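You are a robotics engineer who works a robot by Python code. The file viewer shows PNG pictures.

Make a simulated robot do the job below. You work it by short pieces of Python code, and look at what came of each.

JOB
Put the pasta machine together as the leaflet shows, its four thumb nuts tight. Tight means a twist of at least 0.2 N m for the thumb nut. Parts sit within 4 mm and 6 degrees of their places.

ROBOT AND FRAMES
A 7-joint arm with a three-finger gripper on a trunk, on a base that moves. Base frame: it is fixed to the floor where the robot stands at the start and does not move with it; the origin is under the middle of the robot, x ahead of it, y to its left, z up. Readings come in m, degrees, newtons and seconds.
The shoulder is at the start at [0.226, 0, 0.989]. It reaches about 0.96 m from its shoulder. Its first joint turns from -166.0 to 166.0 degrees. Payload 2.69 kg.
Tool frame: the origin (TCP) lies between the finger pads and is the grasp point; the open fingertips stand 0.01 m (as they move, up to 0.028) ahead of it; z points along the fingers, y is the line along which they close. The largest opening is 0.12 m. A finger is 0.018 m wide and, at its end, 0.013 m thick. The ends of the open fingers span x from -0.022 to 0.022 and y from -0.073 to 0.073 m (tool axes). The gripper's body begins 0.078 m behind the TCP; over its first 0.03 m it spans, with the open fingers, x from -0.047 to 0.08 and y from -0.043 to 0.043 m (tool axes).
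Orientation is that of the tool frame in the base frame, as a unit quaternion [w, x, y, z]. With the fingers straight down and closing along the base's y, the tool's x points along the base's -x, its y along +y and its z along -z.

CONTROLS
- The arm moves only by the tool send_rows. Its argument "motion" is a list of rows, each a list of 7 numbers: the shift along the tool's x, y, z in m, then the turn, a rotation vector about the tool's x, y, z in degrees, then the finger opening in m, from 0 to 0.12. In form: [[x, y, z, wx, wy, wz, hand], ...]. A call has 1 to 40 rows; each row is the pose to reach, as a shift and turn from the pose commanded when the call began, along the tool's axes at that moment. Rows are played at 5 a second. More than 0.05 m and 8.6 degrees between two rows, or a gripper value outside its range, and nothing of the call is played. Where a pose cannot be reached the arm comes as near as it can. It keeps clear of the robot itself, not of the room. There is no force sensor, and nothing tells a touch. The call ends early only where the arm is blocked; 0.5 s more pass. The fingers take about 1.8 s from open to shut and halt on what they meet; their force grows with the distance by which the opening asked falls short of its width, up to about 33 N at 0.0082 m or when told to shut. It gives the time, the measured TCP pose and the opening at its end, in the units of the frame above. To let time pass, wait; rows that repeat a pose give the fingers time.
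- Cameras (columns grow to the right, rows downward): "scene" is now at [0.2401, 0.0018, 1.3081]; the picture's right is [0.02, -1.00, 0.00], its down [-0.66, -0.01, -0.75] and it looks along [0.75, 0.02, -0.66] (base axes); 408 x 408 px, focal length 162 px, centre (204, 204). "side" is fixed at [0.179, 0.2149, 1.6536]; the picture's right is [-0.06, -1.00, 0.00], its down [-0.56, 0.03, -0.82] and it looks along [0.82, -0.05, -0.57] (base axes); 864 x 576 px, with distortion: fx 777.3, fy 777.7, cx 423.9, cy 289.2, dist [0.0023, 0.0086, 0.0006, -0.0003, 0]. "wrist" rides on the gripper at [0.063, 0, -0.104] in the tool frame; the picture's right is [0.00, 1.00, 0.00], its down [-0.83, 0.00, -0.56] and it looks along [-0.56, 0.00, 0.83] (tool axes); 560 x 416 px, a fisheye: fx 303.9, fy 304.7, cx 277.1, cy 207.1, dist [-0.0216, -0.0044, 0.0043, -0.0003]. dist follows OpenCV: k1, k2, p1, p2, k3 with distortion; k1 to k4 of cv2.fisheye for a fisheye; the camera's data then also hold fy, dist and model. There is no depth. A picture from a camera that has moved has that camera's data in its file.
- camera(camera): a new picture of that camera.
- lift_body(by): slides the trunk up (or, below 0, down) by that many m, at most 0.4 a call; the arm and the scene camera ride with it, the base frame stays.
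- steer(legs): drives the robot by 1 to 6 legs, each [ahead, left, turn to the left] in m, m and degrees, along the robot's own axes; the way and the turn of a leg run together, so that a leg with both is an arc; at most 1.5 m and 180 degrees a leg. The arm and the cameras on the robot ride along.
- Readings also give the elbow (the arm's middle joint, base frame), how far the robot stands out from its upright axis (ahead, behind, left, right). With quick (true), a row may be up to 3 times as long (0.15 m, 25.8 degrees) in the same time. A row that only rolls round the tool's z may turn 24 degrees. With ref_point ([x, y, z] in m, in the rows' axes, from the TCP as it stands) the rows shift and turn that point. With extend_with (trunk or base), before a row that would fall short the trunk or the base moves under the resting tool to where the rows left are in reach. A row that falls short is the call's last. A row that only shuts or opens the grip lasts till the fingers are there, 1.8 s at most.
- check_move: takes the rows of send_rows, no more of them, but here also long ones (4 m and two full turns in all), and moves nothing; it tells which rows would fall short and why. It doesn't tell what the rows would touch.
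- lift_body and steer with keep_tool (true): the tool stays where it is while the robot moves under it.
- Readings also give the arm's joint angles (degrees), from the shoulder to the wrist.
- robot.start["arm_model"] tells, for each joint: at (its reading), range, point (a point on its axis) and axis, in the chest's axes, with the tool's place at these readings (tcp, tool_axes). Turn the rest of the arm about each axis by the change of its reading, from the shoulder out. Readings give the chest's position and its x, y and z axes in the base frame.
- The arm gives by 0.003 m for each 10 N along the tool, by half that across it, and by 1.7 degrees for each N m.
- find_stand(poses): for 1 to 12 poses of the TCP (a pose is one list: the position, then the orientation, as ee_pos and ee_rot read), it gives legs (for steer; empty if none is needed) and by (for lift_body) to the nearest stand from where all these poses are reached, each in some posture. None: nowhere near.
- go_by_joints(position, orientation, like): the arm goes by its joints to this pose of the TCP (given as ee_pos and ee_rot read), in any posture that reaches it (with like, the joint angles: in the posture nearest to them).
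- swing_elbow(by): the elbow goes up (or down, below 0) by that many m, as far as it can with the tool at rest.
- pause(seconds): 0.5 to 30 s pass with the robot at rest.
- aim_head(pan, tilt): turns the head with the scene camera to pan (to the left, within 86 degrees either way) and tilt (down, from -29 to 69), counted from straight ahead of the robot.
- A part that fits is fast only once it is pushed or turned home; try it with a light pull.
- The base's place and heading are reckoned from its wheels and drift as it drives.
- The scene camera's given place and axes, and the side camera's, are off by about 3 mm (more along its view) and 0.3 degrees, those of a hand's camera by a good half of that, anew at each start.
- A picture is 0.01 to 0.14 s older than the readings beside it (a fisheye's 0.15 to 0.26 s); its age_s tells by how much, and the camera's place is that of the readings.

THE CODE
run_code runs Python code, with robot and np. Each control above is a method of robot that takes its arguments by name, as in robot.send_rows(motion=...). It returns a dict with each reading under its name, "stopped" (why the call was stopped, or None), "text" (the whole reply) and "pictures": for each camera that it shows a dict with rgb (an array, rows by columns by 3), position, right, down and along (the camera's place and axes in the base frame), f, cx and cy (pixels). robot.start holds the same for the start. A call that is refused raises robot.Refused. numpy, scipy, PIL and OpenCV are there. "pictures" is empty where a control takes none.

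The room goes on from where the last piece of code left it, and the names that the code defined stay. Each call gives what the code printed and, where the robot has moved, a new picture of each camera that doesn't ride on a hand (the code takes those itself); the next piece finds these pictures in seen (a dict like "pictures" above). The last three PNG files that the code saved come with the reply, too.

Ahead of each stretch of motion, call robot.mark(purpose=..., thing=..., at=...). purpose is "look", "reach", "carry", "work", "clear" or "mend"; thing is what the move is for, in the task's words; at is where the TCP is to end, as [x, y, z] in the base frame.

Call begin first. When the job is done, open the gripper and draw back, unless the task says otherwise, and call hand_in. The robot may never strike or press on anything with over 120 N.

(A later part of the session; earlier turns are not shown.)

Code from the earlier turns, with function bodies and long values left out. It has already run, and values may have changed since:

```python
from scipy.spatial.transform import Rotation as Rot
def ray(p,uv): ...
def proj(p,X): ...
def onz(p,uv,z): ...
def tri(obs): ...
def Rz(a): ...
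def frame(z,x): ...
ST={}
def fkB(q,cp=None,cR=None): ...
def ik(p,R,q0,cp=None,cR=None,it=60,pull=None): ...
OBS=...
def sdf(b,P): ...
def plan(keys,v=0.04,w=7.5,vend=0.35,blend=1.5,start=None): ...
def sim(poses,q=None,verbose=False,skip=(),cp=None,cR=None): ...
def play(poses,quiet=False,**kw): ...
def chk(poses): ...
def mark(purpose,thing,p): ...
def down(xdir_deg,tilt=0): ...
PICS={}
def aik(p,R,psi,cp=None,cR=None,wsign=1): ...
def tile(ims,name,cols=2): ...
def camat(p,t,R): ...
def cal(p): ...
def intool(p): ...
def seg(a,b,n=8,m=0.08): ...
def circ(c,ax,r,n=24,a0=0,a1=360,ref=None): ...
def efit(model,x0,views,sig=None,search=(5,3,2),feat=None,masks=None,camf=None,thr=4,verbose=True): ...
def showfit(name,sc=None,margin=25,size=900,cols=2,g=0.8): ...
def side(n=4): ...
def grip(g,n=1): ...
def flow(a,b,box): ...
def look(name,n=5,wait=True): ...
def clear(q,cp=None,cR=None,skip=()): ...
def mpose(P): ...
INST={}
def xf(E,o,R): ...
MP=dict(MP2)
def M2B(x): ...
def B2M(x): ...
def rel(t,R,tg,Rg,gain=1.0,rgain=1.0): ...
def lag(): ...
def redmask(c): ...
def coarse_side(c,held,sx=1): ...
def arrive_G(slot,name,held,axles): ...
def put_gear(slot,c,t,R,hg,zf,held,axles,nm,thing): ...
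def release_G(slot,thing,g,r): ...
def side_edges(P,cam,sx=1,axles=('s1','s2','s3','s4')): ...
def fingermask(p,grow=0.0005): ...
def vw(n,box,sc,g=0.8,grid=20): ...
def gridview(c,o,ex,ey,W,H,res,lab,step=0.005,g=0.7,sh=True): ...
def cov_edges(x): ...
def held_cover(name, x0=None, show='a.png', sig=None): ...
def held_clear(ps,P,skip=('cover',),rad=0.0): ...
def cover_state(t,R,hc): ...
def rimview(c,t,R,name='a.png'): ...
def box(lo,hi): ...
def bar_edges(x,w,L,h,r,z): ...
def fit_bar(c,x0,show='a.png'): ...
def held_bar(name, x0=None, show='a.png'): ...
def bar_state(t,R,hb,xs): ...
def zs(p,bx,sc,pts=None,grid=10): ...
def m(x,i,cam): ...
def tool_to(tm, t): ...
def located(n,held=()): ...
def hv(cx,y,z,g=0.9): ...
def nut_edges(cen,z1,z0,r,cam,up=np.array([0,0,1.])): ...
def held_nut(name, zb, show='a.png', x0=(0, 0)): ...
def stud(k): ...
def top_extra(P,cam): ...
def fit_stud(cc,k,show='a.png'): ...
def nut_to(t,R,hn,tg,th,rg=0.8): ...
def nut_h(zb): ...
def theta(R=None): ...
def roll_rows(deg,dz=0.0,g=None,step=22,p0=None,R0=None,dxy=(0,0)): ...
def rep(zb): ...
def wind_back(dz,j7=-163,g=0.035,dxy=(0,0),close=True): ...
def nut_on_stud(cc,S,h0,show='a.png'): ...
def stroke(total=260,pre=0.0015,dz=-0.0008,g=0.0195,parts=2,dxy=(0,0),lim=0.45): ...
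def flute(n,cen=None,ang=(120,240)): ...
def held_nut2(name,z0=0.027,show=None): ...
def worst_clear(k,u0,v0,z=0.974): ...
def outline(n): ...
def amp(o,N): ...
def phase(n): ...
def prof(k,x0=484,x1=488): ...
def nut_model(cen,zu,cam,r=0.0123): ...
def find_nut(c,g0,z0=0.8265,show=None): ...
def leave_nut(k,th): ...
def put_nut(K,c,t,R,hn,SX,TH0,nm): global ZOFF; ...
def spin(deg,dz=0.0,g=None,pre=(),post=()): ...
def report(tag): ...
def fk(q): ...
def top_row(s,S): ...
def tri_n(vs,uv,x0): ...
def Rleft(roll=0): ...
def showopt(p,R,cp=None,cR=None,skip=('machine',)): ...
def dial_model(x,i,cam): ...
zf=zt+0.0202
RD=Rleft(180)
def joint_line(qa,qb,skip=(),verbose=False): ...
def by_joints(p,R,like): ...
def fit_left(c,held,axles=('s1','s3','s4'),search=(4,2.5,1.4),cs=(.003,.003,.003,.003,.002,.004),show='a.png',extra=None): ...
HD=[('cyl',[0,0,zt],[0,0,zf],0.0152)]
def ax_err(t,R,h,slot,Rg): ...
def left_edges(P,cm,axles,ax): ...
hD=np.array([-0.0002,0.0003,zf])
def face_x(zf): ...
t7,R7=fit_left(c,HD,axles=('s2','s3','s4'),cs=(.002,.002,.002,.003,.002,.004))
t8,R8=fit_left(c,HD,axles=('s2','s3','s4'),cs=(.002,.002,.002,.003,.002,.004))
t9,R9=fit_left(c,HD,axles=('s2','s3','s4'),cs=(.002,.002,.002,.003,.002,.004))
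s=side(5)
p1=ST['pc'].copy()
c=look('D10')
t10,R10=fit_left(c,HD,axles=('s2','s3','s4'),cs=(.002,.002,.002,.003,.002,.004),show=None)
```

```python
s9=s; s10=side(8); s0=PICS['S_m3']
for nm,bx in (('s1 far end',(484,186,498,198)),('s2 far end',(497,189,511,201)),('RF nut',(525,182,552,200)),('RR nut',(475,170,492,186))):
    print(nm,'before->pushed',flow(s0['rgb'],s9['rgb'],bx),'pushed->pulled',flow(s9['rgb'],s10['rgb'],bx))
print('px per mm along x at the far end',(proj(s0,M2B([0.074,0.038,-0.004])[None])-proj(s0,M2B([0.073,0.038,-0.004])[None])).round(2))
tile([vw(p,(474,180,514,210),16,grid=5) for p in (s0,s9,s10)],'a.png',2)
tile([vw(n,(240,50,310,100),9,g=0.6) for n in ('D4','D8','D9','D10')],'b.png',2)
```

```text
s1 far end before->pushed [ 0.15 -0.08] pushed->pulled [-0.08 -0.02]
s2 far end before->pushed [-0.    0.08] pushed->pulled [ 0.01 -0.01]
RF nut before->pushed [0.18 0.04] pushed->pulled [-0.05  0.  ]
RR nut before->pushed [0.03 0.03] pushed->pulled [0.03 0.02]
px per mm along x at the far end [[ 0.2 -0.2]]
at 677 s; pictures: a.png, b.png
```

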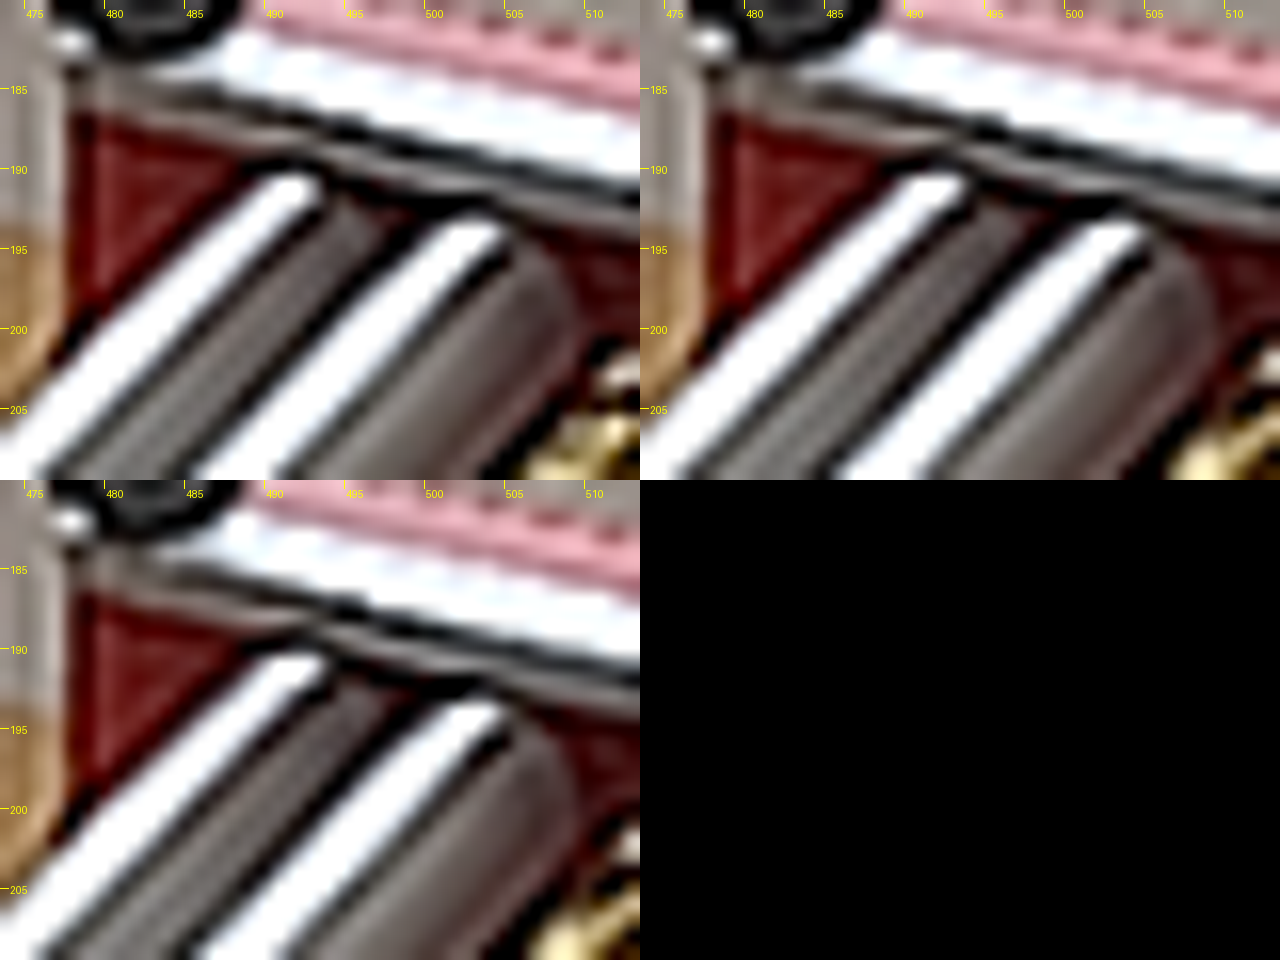

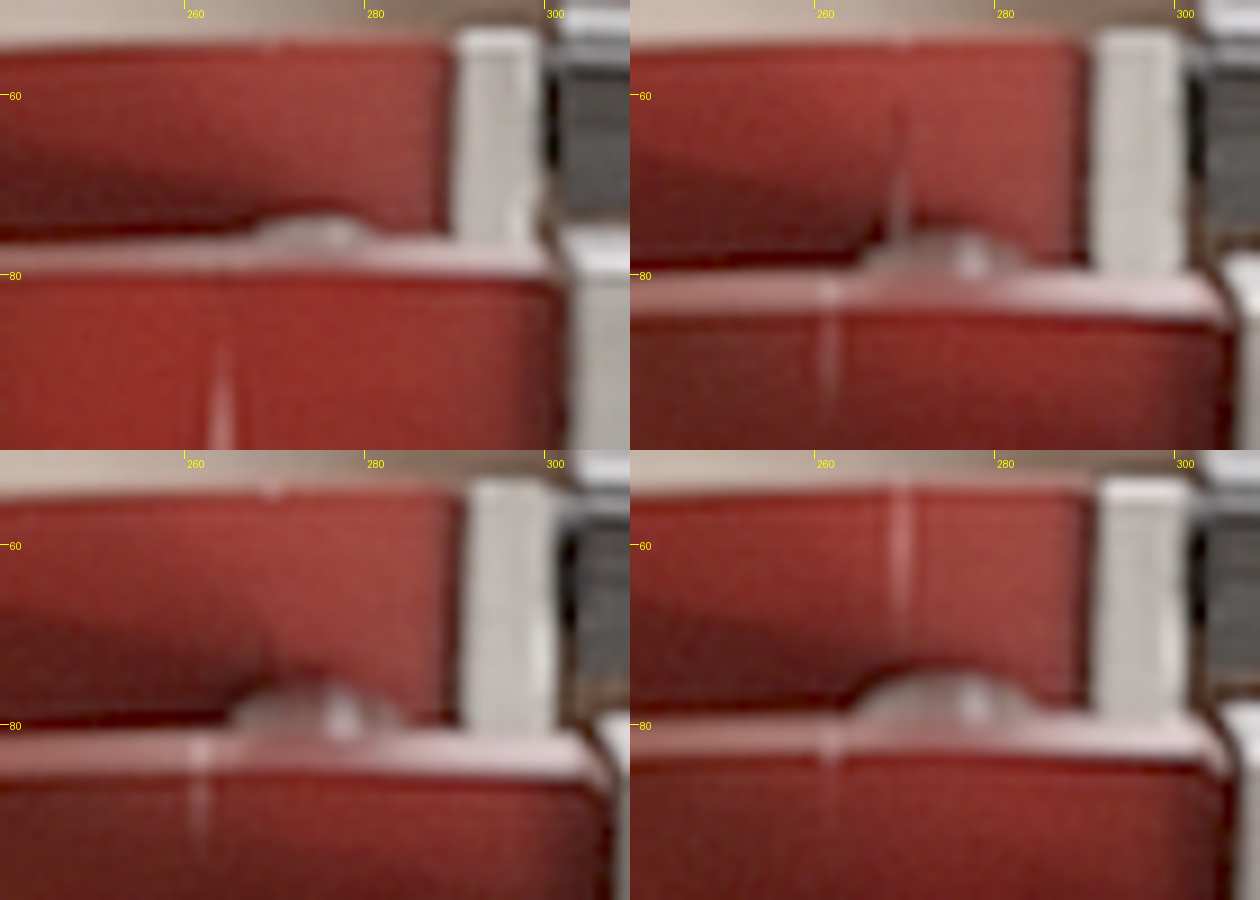

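```python
p1=ST['pc'].copy(); XOFF=t10[0]-c['t'][0]
play([(p1+[d,0,0],ST['Rc'],0.0) for d in (0.003,0.006,0.008,0.010)]); print('face',face_x(zf),'lag',lag()*1000)
c=look('D11'); t11,R11=fit_left(c,HD,axles=('s2','s3','s4'),cs=(.002,.002,.002,.003,.002,.004),show=None); e11=ax_err(t11,R11,hD,'s1',RD)
s11=side(8)
for nm,bx in (('s1 far end',(484,186,498,198)),('s2 far end',(497,189,511,201)),('RF nut',(525,182,552,200)),('RR nut',(475,170,492,186))): print(nm,flow(s9['rgb'],s11['rgb'],bx))
tile([vw('D9',(225,100,325,225),7,g=0.6),vw('D11',(225,100,325,225),7,g=0.6)],'b.png')
```

```text
t 677.8 p [0.7183 0.425  0.9207] err mm [-5.9 -0.8  2.6] deg [0.13 0.21 0.22] w 0.0286 q [-54.7  92.4 109.5  86.  -14.5  61.9  22. ] elbow [0.344 0.112 1.037] chest z 1.034
face -0.08181545915510902 lag [-5.8821 -0.7694  2.6356]
D11 tool [0.7186 0.4257 0.9203] vs cmd mm [-5.6 -0.   2.2] deg [0.24 0.08 0.18] w 0.0286
left fit: n 94 corr mm [ 0.6  0.1 -1.4] deg [-0.12  0.1  -0.23] tool in frame [-0.1184  0.0369 -0.0152]
face x -0.0812 off axis (y,z) mm [-1.56  0.58] tilt [ 0.12  0.18 -0.02]
s1 far end [-0.09 -0.01]
s2 far end [ 0.01 -0.01]
RF nut [-0.09 -0.03]
RR nut [0.01 0.02]
at 678 s; pictures: scene, side, b.png
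```

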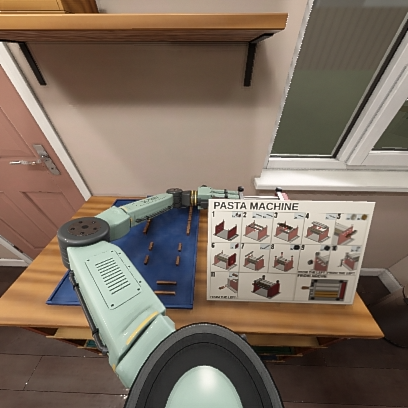

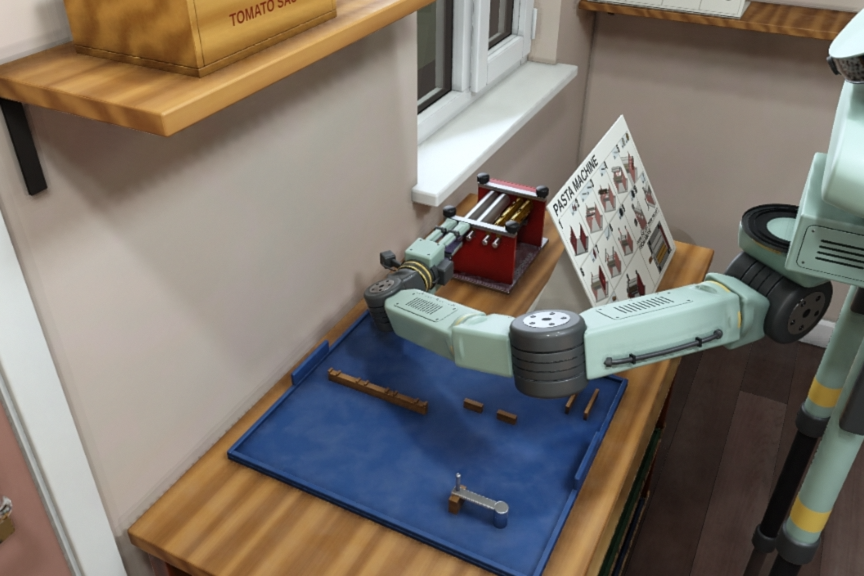

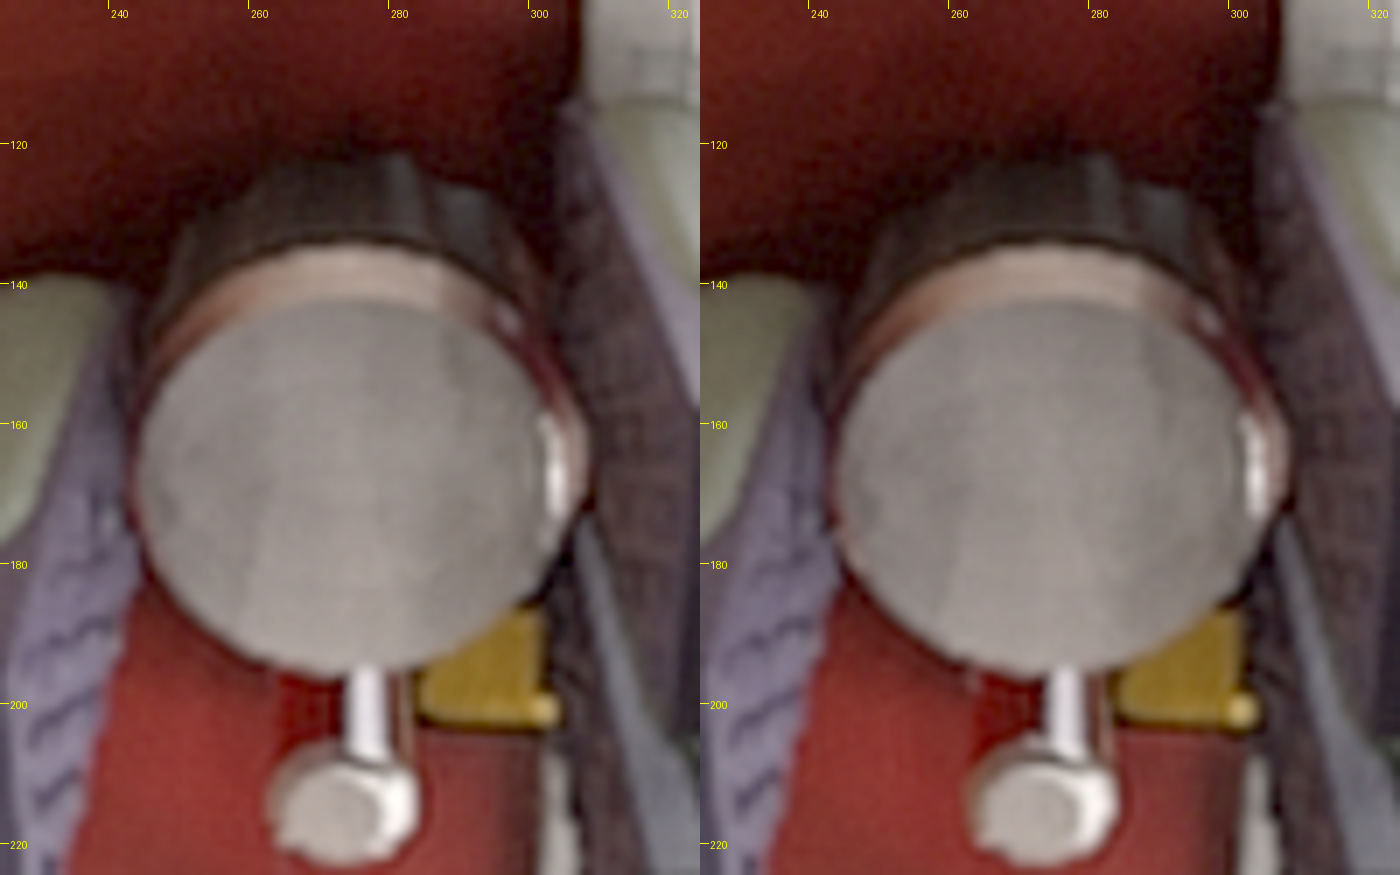

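```python
CK=np.array([0.2347,0.1195,0.8566])
for th in (-90,-80,-75):
    print('theta',th)
    for psi in (60,70,80,90,100,110):
        q=aik(CK+[0,0,0.02],down(th),psi); print('  ',psi,q.round(0),clear(q),fkB(q)[2][3].round(2))
for roll in (-90,-105,-75):
    Rr=Rleft(roll); print('roll',roll,Rr[:,0].round(2),aik(M2B([-0.133,0.0115,-0.0156]),Rr,70).round(0))
print((Rleft(-90)@down(-90).T@down(-78)).round(2))
```

```text
theta -90
   60 [-113.  120.   99.  111.   64.   72. -171.] (0.131, 'hand-bench') [ 0.32 -0.22  1.21]
   70 [-114.  112.   93.  111.   70.   79. -174.] (0.131, 'hand-bench') [ 0.31 -0.23  1.17]
   80 [-114.  104.   87.  111.   76.   87. -176.] (0.131, 'hand-bench') [ 0.29 -0.24  1.12]
   90 [-114.   95.   82.  111.   82.   95. -178.] (0.131, 'hand-bench') [ 0.28 -0.24  1.07]
   100 [-112.   87.   76.  111.   87.  104. -179.] (0.131, 'hand-bench') [ 0.28 -0.23  1.03]
   110 [-110.   79.   70.  111.   93.  112. -179.] (0.131, 'hand-bench') [ 0.28 -0.21  0.98]
theta -80
   60 [-113.  120.   99.  111.   64.   72.  179.] (0.131, 'hand-bench') [ 0.32 -0.22  1.21]
   70 [-114.  112.   93.  111.   70.   79.  176.] (0.131, 'hand-bench') [ 0.31 -0.23  1.17]
   80 [-114.  104.   87.  111.   76.   87.  174.] (0.131, 'hand-bench') [ 0.29 -0.24  1.12]
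   90 [-114.   95.   82.  111.   82.   95.  172.] (0.131, 'hand-bench') [ 0.28 -0.24  1.07]
   100 [-112.   87.   76.  111.   87.  104.  171.] (0.131, 'hand-bench') [ 0.28 -0.23  1.03]
   110 [-110.   79.   70.  111.   93.  112.  171.] (0.131, 'hand-bench') [ 0.28 -0.21  0.98]
theta -75
   60 [-113.  120.   99.  111.   64.   72.  174.] (0.131, 'hand-bench') [ 0.32 -0.22  1.21]
   70 [-114.  112.   93.  111.   70.   79.  171.] (0.131, 'hand-bench') [ 0.31 -0.23  1.17]
   80 [-114.  104.   87.  111.   76.   87.  169.] (0.131, 'hand-bench') [ 0.29 -0.24  1.12]
   90 [-114.   95.   82.  111.   82.   95.  167.] (0.131, 'hand-bench') [ 0.28 -0.24  1.07]
   100 [-112.   87.   76.  111.   87.  104.  166.] (0.131, 'hand-bench') [ 0.28 -0.23  1.03]
   110 [-110.   79.   70.  111.   93.  112.  166.] (0.131, 'hand-bench') [ 0.28 -0.21  0.98]
roll -90 [ 0. -0.  1.] [-58.  95. 113.  91. -18.  63. 116.]
roll -105 [0.   0.26 0.97] [-58.  95. 113.  91. -18.  63. 101.]
roll -75 [ 0.   -0.26  0.97] [-58.  95. 113.  91. -18.  63. 131.]
[[ 0.    0.    1.  ]
 [ 0.21 -0.98  0.  ]
 [ 0.98  0.21  0.  ]]
at 678 s; pictures: none, as the robot has not moved
```

```python
p1=ST['pc'].copy(); mark('clear','dial',p1+[-0.06,0,0.01])
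ps=[(p1+[-0.003,0,0],ST['Rc'],0.0),(p1+[-0.006,0,0],ST['Rc'],0.0),(p1+[-0.006,0,0],ST['Rc'],0.036)]
ps+=plan([(p1+[-0.03,0,0],None,0.036),(p1+[-0.066,-0.004,0.012],None,0.036)],v=0.02,blend=1.0,start=ps[-1])
print(sim(ps)); play(ps)
c=look('D12',wait=False); t,R=fit_left(c,[],axles=('s2','s3','s4'),show=None)
cc=camat(PICS['D12'],t,R); s=side(6)
o_,R_=mpose(MP)
xd=efit(lambda x,i,cam:xf(circ([x[0],x[1],x[2]],[1,0,0],0.0133,24),o_,R_),[-0.1026,0.0378,-0.0156],[cc,s],[.003,.001,.001],search=(2,1.5,1.2),masks=[fingermask(cc),None]); showfit('a.png',margin=25,size=700)
vw('D12',(160,40,400,260),5).save('b.png')
```

```text
(array([-58.611 ,  93.7073, 109.9782,  82.3504, -13.9587,  69.8868,  20.536 ]), np.float64(0.0), (0.028, 'hand-rack', 4))
t 680.6 p [0.6578 0.4215 0.9328] err mm [-0.4 -0.3  2.7] deg [0.09 0.14 0.04] w 0.0361 q [-58.9  93.1 109.5  82.4 -13.   69.7  20.3] elbow [0.33  0.094 1.05 ] chest z 1.039
D12 tool [0.6577 0.4214 0.9323] vs cmd mm [-0.5 -0.4  2.2] deg [ 0.26  0.3  -0.03] w 0.0361
left fit: n 119 corr mm [ 2.8 -0.6 -1.8] deg [-0.06 -0.01  0.05] tool in frame [-0.1772  0.0317 -0.0036]
n 23 med px 0.36 x [-0.1049  0.0375 -0.0152] sd [0.0006 0.0002 0.0001]
at 681 s; pictures: scene, side, a.png, b.png
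```

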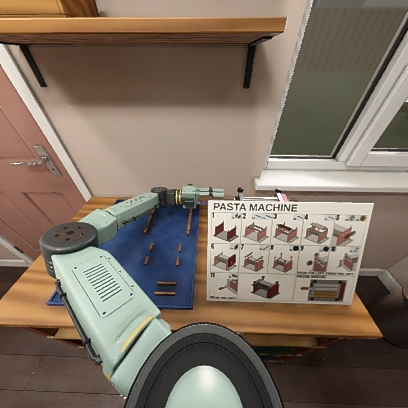

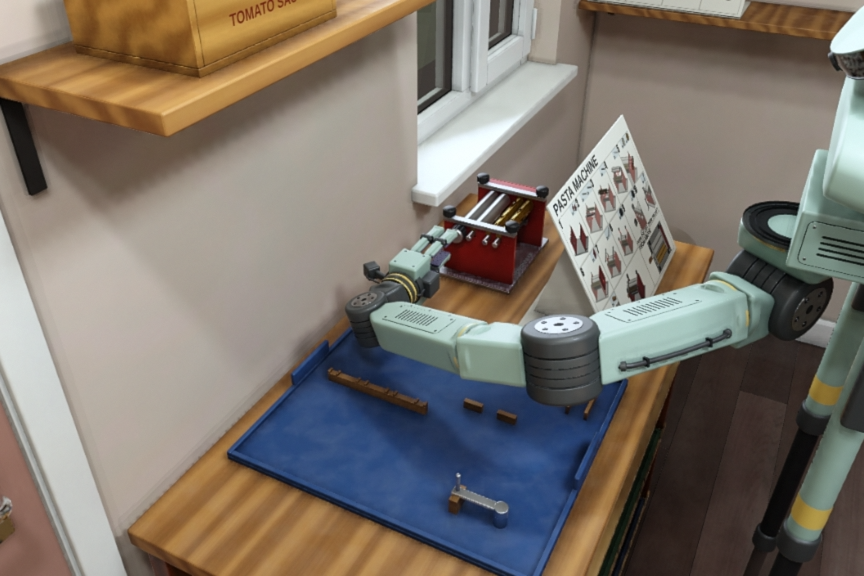

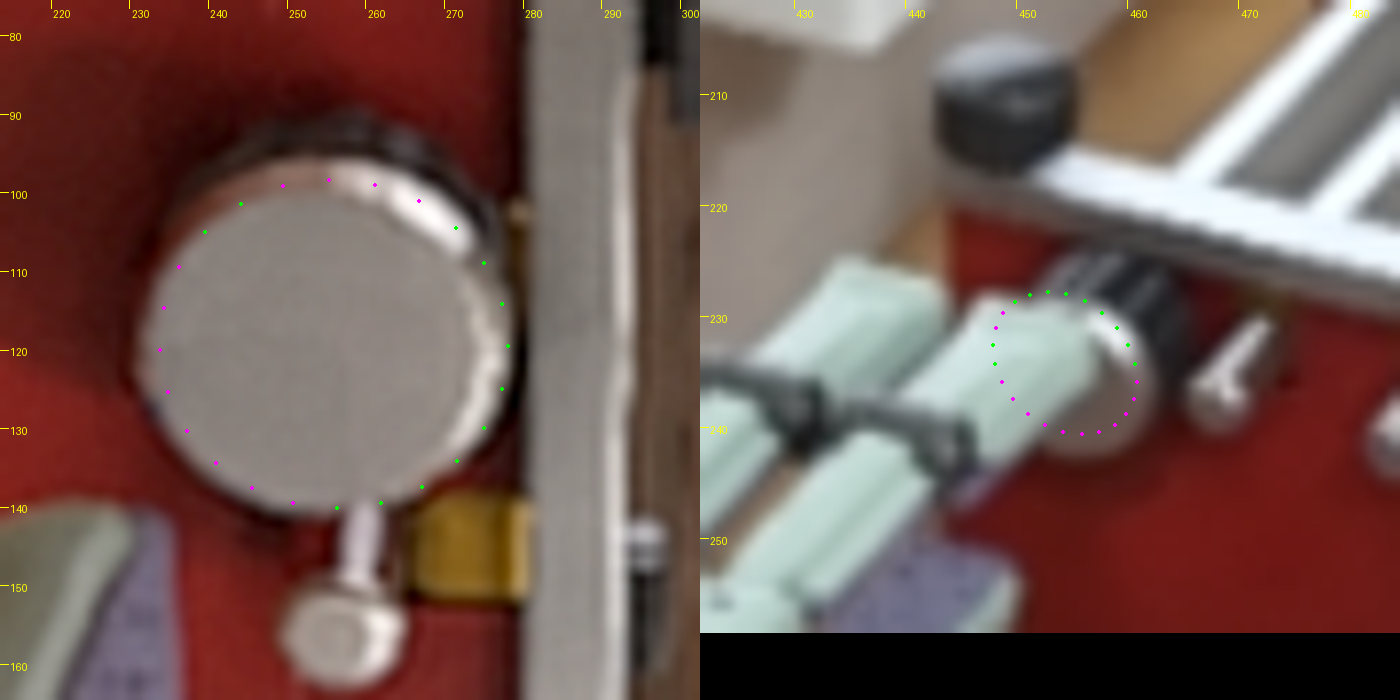

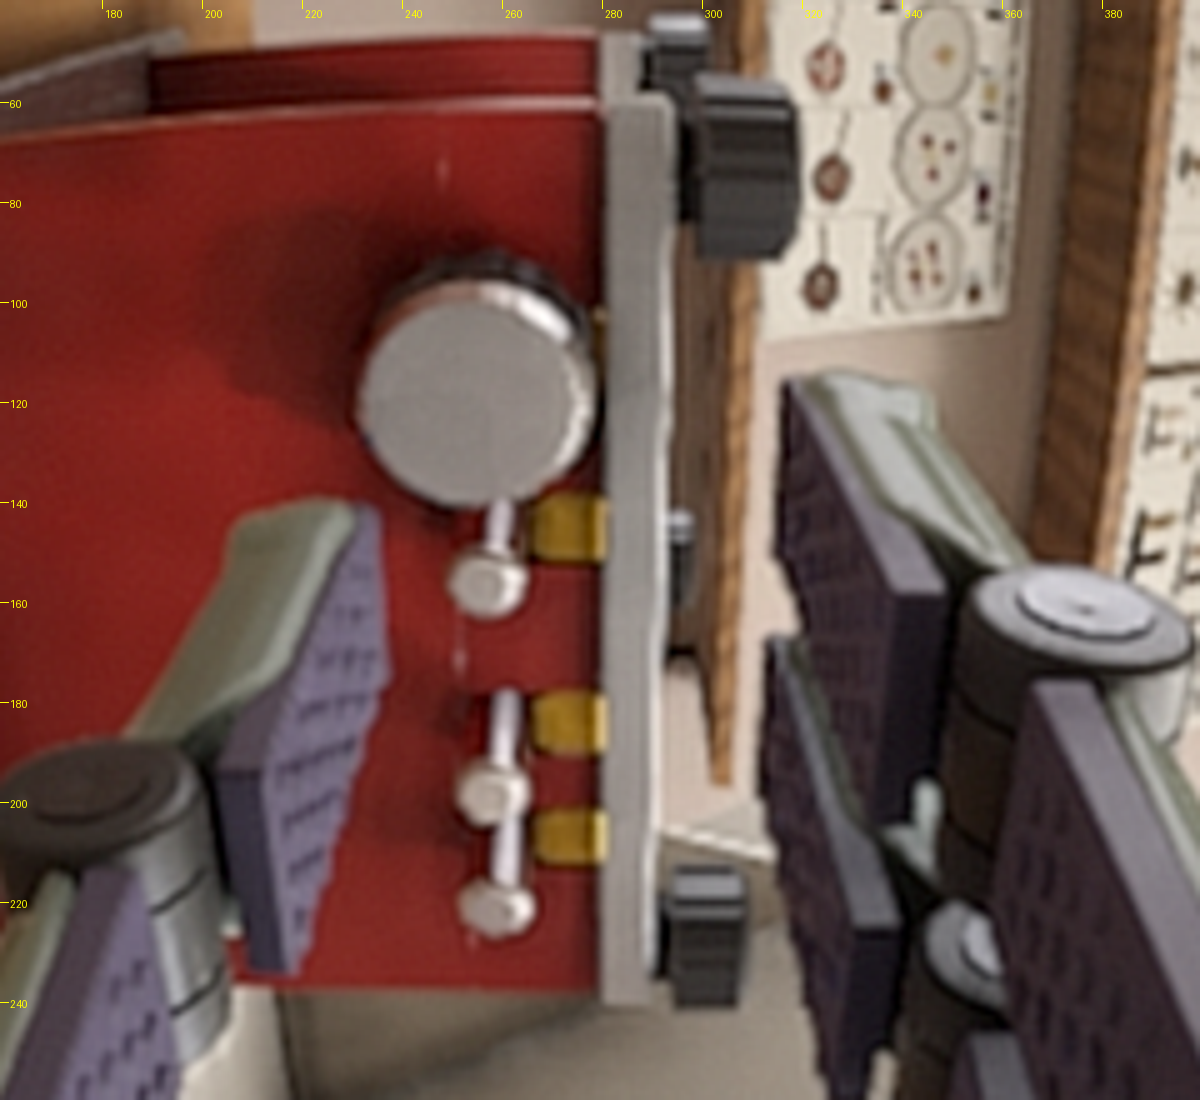

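```python
INST['dial']=('cyl',[-0.1035,0.0378,-0.016],[-0.0835,0.0378,-0.016],0.015)
d=ray(cc,(253.3,120.5)); o=cc['position']
for xx in (-0.1026,-0.105): X=o+d*(M2B([xx,0,0])[0]-o[0])/d[0]; print('dial top centre',B2M(X).round(4))
FP=np.array([[x_,y_,z_] for x_ in (-0.022,0,0.022) for y_ in (-0.032,0,0.032) for z_ in (0.028,0.0,-0.04)])
def pts_clear(qs,P,obs):
    w=(9,'')
    for i,q in enumerate(qs):
        t_,R_,_,_=fkB(q)
        for k,b in obs.items():
            d=sdf(b,t_+P@R_.T).min()
            if d<w[0]: w=(round(float(d),3),k,i)
    return w
OB2=dict(OBS); OB2['pin']=(np.array([0.2347,0.1815,0.857]),np.eye(3),np.array([0.004,0.004,0.03])); OB2['tray']=(np.array([0.3725,0.28,0.828]),np.eye(3),np.array([0.2075,0.23,0.007]))
THC=-74; CH=np.array([0.2347,0.1195,0.92]); qb=aik(CH,down(THC),92); qa=ST['q']
qs=[qa+f*(qb-qa) for f in np.linspace(0,1,25)]
print(qb.round(0),joint_line(qa,qb),pts_clear(qs,FP,OB2))
for q in qs[::3]: t_,R_,pts,_=fkB(q); print(t_.round(3),R_[:,2].round(2),R_[:,0].round(2),clear(q),pts[3].round(2))
```

```text
dial top centre [-0.1026  0.0363 -0.0169]
dial top centre [-0.105   0.037  -0.0167]
[-113.   97.   77.  110.   79.  100.  166.] ((0.042, 'hand-rack', np.float64(0.0)), np.float64(0.893)) (0.015, 'tray', 17)
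[0.657 0.422 0.933] [ 1.  0. -0.] [-0.  1.  0.] (0.042, 'hand-rack') [0.33 0.09 1.05]
[0.618 0.384 0.931] [ 0.99 -0.06 -0.13] [0.1  0.9  0.42] (0.047, 'hand-rack') [0.31 0.06 1.05]
[0.575 0.347 0.923] [ 0.96 -0.09 -0.28] [0.27 0.64 0.72] (0.074, 'hand-rack') [0.29 0.02 1.06]
[0.527 0.312 0.913] [ 0.89 -0.09 -0.45] [0.45 0.28 0.85] (0.073, 'hand-rack2') [ 0.28 -0.02  1.06]
[0.475 0.278 0.902] [ 0.79 -0.08 -0.61] [ 0.6  -0.1   0.79] (0.068, 'hand-rack2') [ 0.27 -0.06  1.07]
[0.418 0.244 0.894] [ 0.64 -0.05 -0.77] [ 0.68 -0.44  0.59] (0.087, 'hand-rack2') [ 0.26 -0.11  1.07]
[0.358 0.208 0.893] [ 0.46 -0.01 -0.89] [ 0.63 -0.7   0.33] (0.121, 'hand-bench') [ 0.26 -0.15  1.08]
[0.295 0.167 0.901] [ 0.24  0.01 -0.97] [ 0.49 -0.87  0.11] (0.144, 'hand-bench') [ 0.27 -0.19  1.08]
[0.235 0.12  0.92 ] [ 0. -0. -1.] [ 0.28 -0.96  0.  ] (0.174, 'hand-bench') [ 0.28 -0.23  1.09]
at 681 s; pictures: none, as the robot has not moved
```

```python
CH=np.array([0.2347,0.1195,0.945]); qb=aik(CH,down(THC),92); qs=[qa+f*(qb-qa) for f in np.linspace(0,1,25)]
print(qb.round(0),joint_line(qa,qb),pts_clear(qs,FP,OB2))
mark('reach','crank',[0.2347,0.1195,0.877])
if by_joints(CH,down(THC),qb):
    c=look('E1'); vw('E1',(130,20,430,300),4).save('a.png')
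    s=side(8); PICS['S_d']=s; vw(s,(430,195,530,275),11).save('b.png')
```

```text
[-113.   98.   75.  108.   77.  102.  166.] ((0.042, 'hand-rack', np.float64(0.0)), np.float64(0.912)) (0.02, 'pin', 22)
t 684.8 p [0.2344 0.1186 0.9474] err mm [-0.3 -0.9  2.4] deg [ 0.21 -0.1  -0.17] w 0.0361 q [-113.   100.4   75.4  107.9   75.5  100.3  167.1] elbow [ 0.291 -0.231  1.109] chest z 1.035
E1 tool [0.235  0.1196 0.9472] vs cmd mm [0.3 0.1 2.2] deg [ 0.2   0.   -0.17] w 0.0361
at 685 s; pictures: scene, side, a.png, b.png
```

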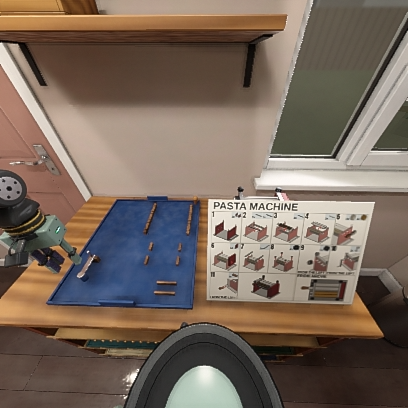

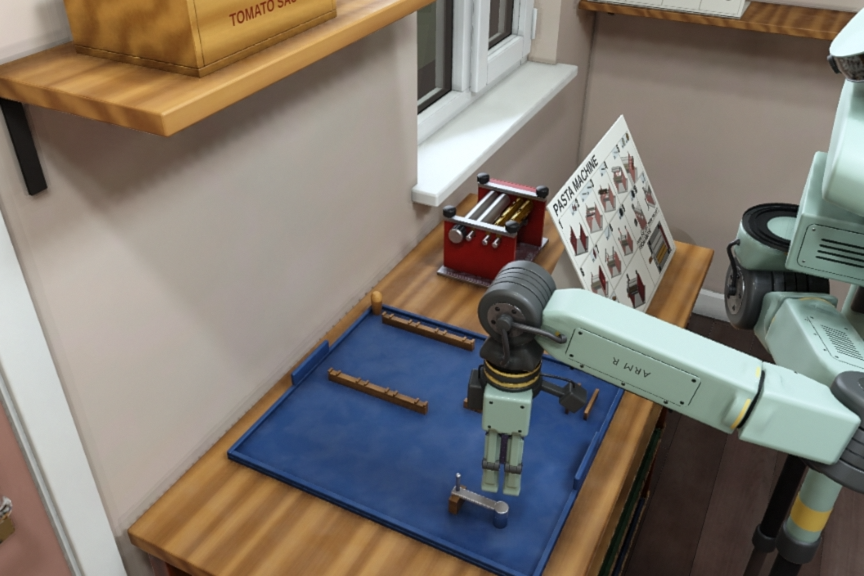

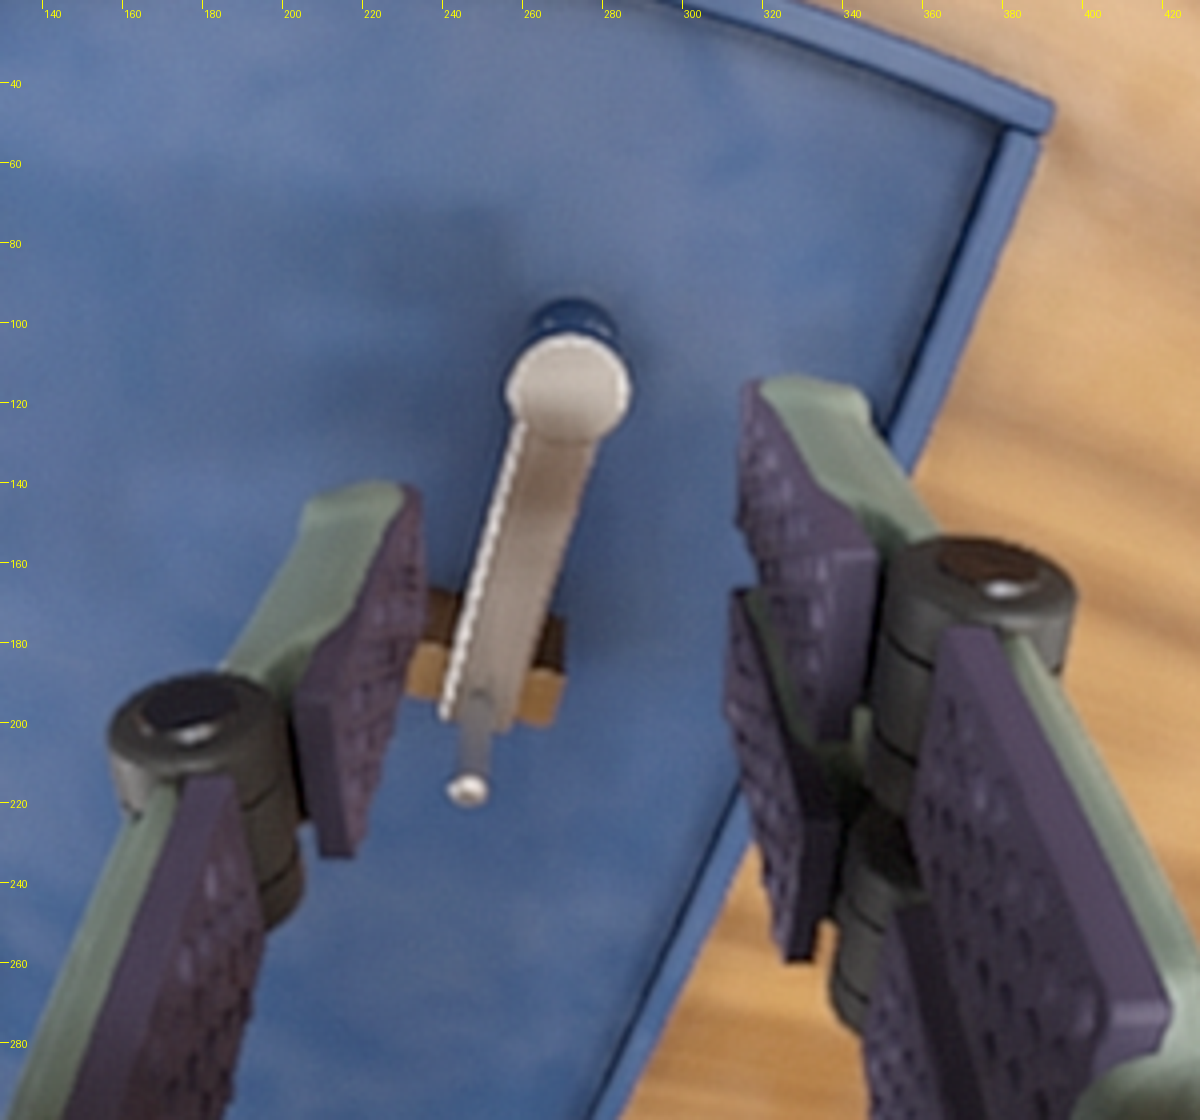

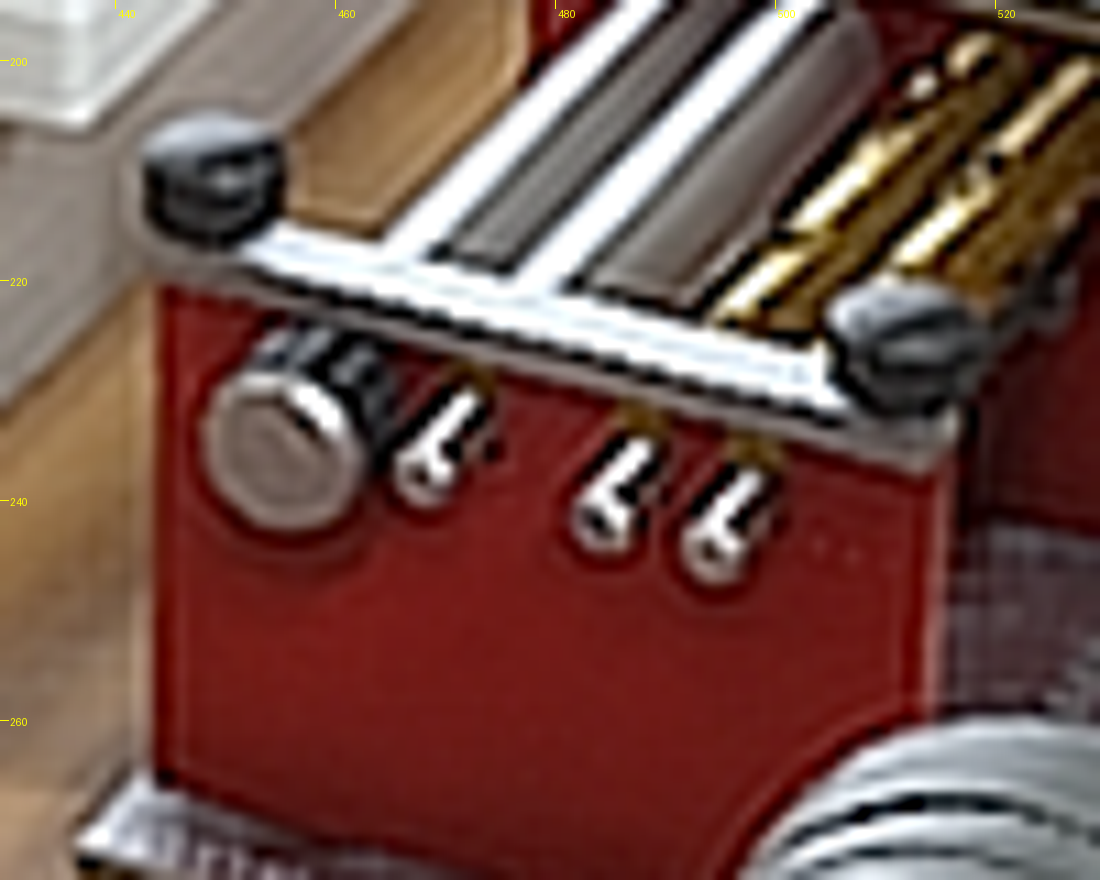

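```python
cD=cal('D1')
print('hub',tri([(c,(271.6,116.6)),(cD,(81.2,138.3))]),'pin',tri([(c,(246.3,217)),(cD,(31,48.3))]))
g0=onz(c,(271.6,116.6),0.8566)
def hub_model(x,i,cam):
    d=cam-np.array([x[0],x[1],0]); d[2]=0
    return np.vstack([circ([x[0],x[1],x[2]],[0,0,1],x[3],24,-125,125,ref=[0,-1,0]),circ([x[0],x[1],0.8265],[0,0,1],x[3],10,-60,60,ref=d)])
xh=efit(hub_model,[g0[0],g0[1],0.8566,0.010],[c],[.003,.003,.0005,.001],search=(2.5,1.5),masks=[None]); showfit('a.png',size=600)
print('pin top',onz(c,(246.3,217),0.8866),'pin foot',onz(c,(249.3,195.5),0.8556))
gridview(c,[0.21,0.20,0.8556],[1,0,0],[0,-1,0],0.05,0.10,0.0001,((0.21,1),(0.20,-1))).save('b.png')
```

```text
hub (array([0.237 , 0.1188, 0.8581]), [[0.6, 1.3], [1.2, 0.8]]) pin (array([0.2369, 0.1807, 0.8872]), [[0.4, 1.3], [1.3, 0.8]])
n 34 med px 0.14 x [0.2372 0.1193 0.8561 0.0098] sd [0.0001 0.0001 0.0004 0.0001]
pin top [0.2374 0.1801 0.8866] pin foot [0.2371 0.1825 0.8556]
at 685 s; pictures: a.png, b.png
```

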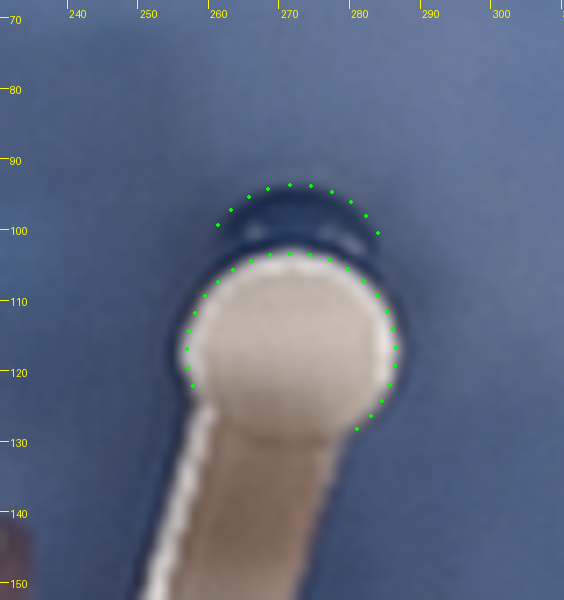

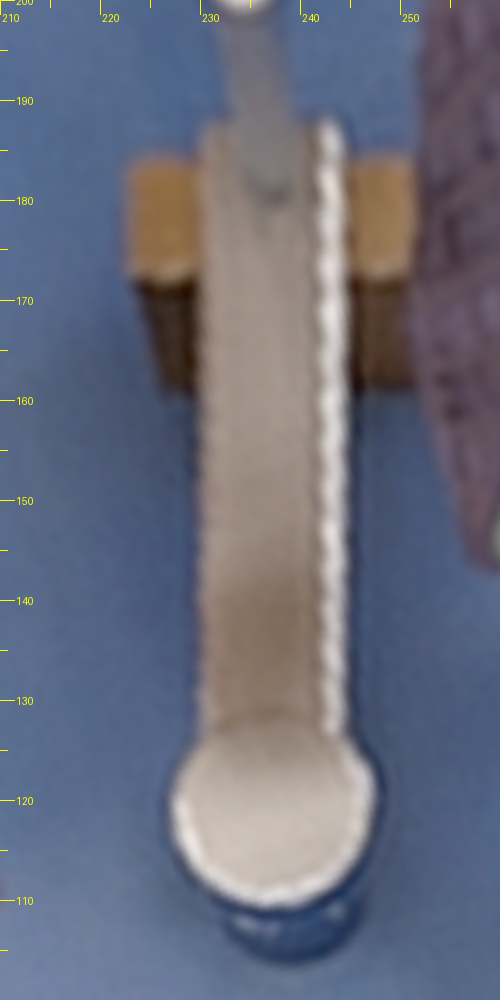

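```python
tgp=[xh[0],xh[1],0.8760]; p1,R1=rel(c['t'],c['Rt'],tgp,down(THC))
ps=plan([(p1+[0,0,0.02],R1,0.032),(p1,R1,0.032,0.6)],v=0.028,blend=1.0); print(chk(ps),sim(ps))
if 'fall short' not in chk(ps):
    play(ps); print('tool z',ST['p'][2]); grip(0.0)
    c2=look('E2',wait=False); vw('E2',(190,90,370,330),4).save('a.png')
```

```text
every row is in reach (array([-113.8385,   95.2787,   82.4097,  111.7388,   82.263 ,   95.2585,  165.8421]), np.float64(0.0), (0.128, 'hand-bench', 4))
t 687.2 p [0.2357 0.1204 0.8759] err mm [-1.2  1.3  2.1] deg [ 0.41 -0.09 -0.34] w 0.0325 q [-113.7   95.3   82.   111.7   82.2   95.3  165.9] elbow [ 0.283 -0.238  1.072] chest z 1.035
tool z 0.8758999999999996
t 688.2 p [0.2358 0.12   0.8757] err mm [-1.1  0.9  1.9] deg [-0.26  0.09 -0.25] w 0.0181 q [-113.5   95.4   82.2  111.5   82.1   95.6  165.9] elbow [ 0.284 -0.235  1.075] chest z 1.035
E2 tool [0.2366 0.1201 0.8759] vs cmd mm [-0.3  0.9  2.1] deg [-0.12 -0.   -0.21] w 0.0181
at 688 s; pictures: scene, side, a.png
```

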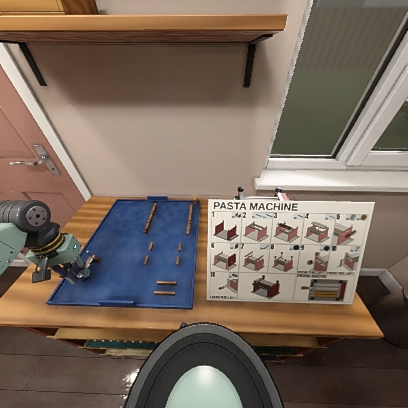

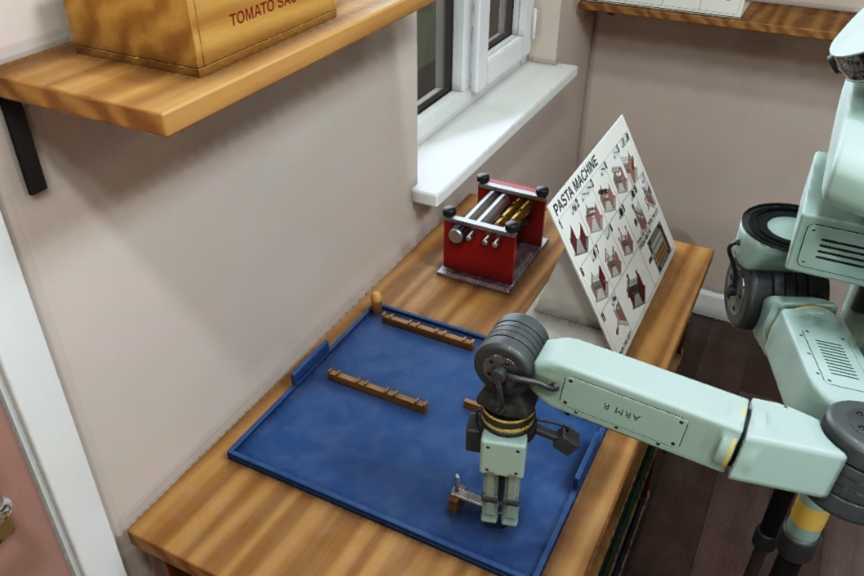

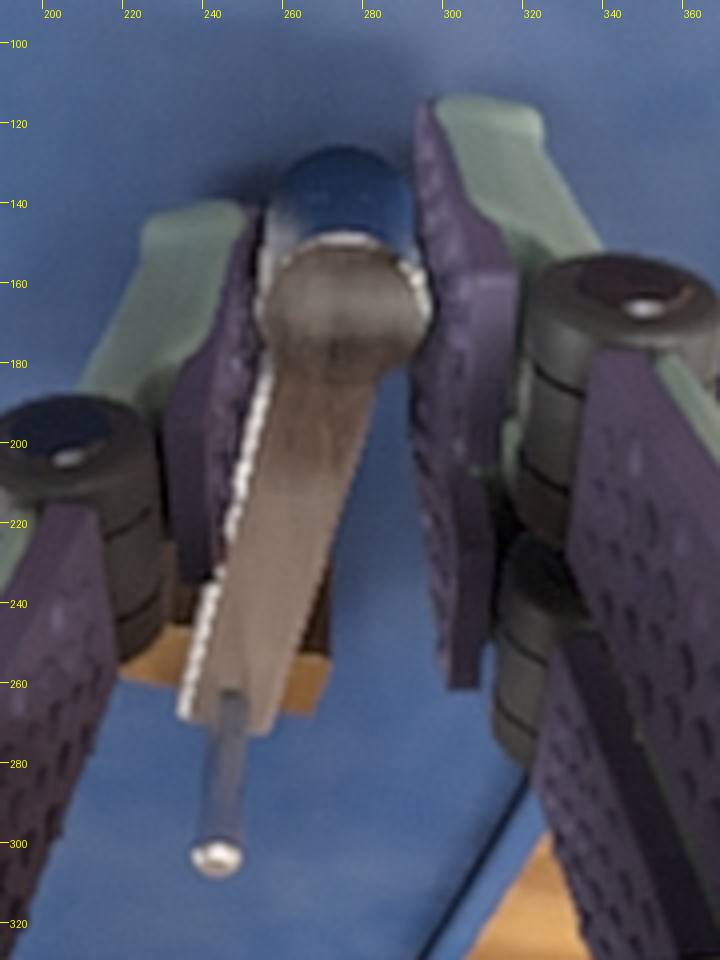

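```python
CP=dict(L=0.0298,r=0.0098,arm=0.029,hw=0.007,end=0.068,pin=0.062,ptop=0.0600)
def crank_pose(x):   # hub top centre x[:3], tilt x[3:5], arm angle x[5] (rad, from the tool's -x toward -y)
    a=x[5]; Y=np.array([-np.cos(a),-np.sin(a),0]); Z=np.array([0,0,-1.]); R=Rot.from_rotvec([x[3],x[4],0]).as_matrix()@np.c_[np.cross(Y,Z),Y,Z]
    return x[:3]-R[:,2]*CP['L'],R
def crank_edges():
    return np.vstack([circ([0,0,CP['L']],[0,0,1],CP['r'],12,-60,60,ref=[0,-1,0]),circ([0,0,0.0003],[0,0,1],CP['r'],12,-65,65,ref=[0,-1,0]),
        seg([CP['hw'],0.026,CP['arm']],[CP['hw'],0.066,CP['arm']],8),seg([-CP['hw'],0.012,CP['arm']],[-CP['hw'],0.066,CP['arm']],10),
        circ([0,CP['pin'],CP['ptop']-0.001],[0,0,1],0.003,8,-80,80,ref=[0,1,0]),seg([0.003,CP['pin'],0.036],[0.003,CP['pin'],0.055],4),seg([-0.003,CP['pin'],0.036],[-0.003,CP['pin'],0.055],4)])
def fit_crank(name,x0,sig,show='a.png',search=(4,2.5,1.4)):
    x=efit(lambda x,i,cam:xf(crank_edges(),*crank_pose(x)),x0,[intool(name)],sig,search=search,masks=[None],verbose=False)
    o,R=crank_pose(x); print('top',(x[:3]*1000).round(2),'tilt',np.degrees(x[3:5]).round(2),'arm',np.degrees(x[5]).round(2),'face',(o*1000).round(2))
    if show: showfit(show,margin=14,size=950,g=0.7)
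    return x
xk=fit_crank('E2',[0,0.001,c2['t'][2]-0.8563,0,0,np.radians(13)],[.002,.002,.001,.004,.004,.1])
o,Rk=crank_pose(xk)
RK=frame([1,0,0],[0,0,1])@Rz(0); 
Rgoal=np.c_[np.cross([0,0,-1.],[-1.,0,0]),[0,0,-1.],[-1.,0,0]]   # crank axes in the bench: arm down, pin to the left
RC=Rgoal@Rk.T; print(RC.round(3))
PHc=M2B([-0.102-0.045,0.0112,-0.0156])-RC@o; qb=aik(PHc,RC,68)
p0=ST['pc']; qa,_=ik(p0+[0,0,0.075],ST['Rc'],ST['q']); qs=[qa+f*(qb-qa) for f in np.linspace(0,1,31)]
KP=o+np.array([[0,0,0],[0.01,0,0],[-0.01,0,0],[0,0.01,0],[0,-0.01,0],[0.007,0.068,0.024],[-0.007,0.068,0.024],[0.007,0.068,0.03],[-0.007,0.068,0.03],[0,0.065,0.06]])@Rk.T
OB3=dict(OB2); OB3['pin']=(np.array([0.237,0.178,0.838]),np.eye(3),np.array([0.015,0.007,0.014]))
print(PHc,qb.round(0),joint_line(qa,qb),pts_clear(qs,KP,OB3))
for q in qs[::3]: t_,R_,pts,_=fkB(q); X=t_+KP@R_.T; print(t_.round(3),X[X[:,2].argmin()].round(3),clear(q))
```

```text
top [-0.72  0.71 20.33] tilt [0.05 0.15] arm 14.74 face [-0.64  0.69 50.13]
[[ 0.003 -0.001  1.   ]
 [ 0.254 -0.967 -0.002]
 [ 0.967  0.254 -0.002]]
[0.6405 0.4011 0.9191] [-61.  96. 114.  85. -17.  72. 100.] ((0.022, 'hand-rack', np.float64(1.0)), np.float64(0.909)) (0.007, 'rack', 21)
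[0.237 0.119 0.949] [0.236 0.129 0.899] (0.192, 'upper-bench')
[0.284 0.155 0.929] [0.283 0.155 0.878] (0.174, 'hand-bench')
[0.333 0.187 0.916] [0.342 0.184 0.866] (0.15, 'hand-bench')
[0.382 0.214 0.91 ] [0.4   0.21  0.862] (0.127, 'hand-rack2')
[0.429 0.24  0.909] [0.425 0.298 0.864] (0.095, 'hand-rack2')
[0.472 0.265 0.912] [0.472 0.316 0.859] (0.077, 'hand-rack2')
[0.512 0.289 0.916] [0.516 0.332 0.856] (0.073, 'hand-rack2')
[0.549 0.315 0.921] [0.557 0.347 0.854] (0.078, 'hand-rack2')
[0.582 0.342 0.923] [0.596 0.362 0.854] (0.063, 'hand-rack')
[0.612 0.371 0.923] [0.632 0.377 0.852] (0.037, 'hand-rack')
[0.641 0.401 0.919] [0.661 0.407 0.851] (0.022, 'hand-rack')
at 688 s; pictures: a.png
```

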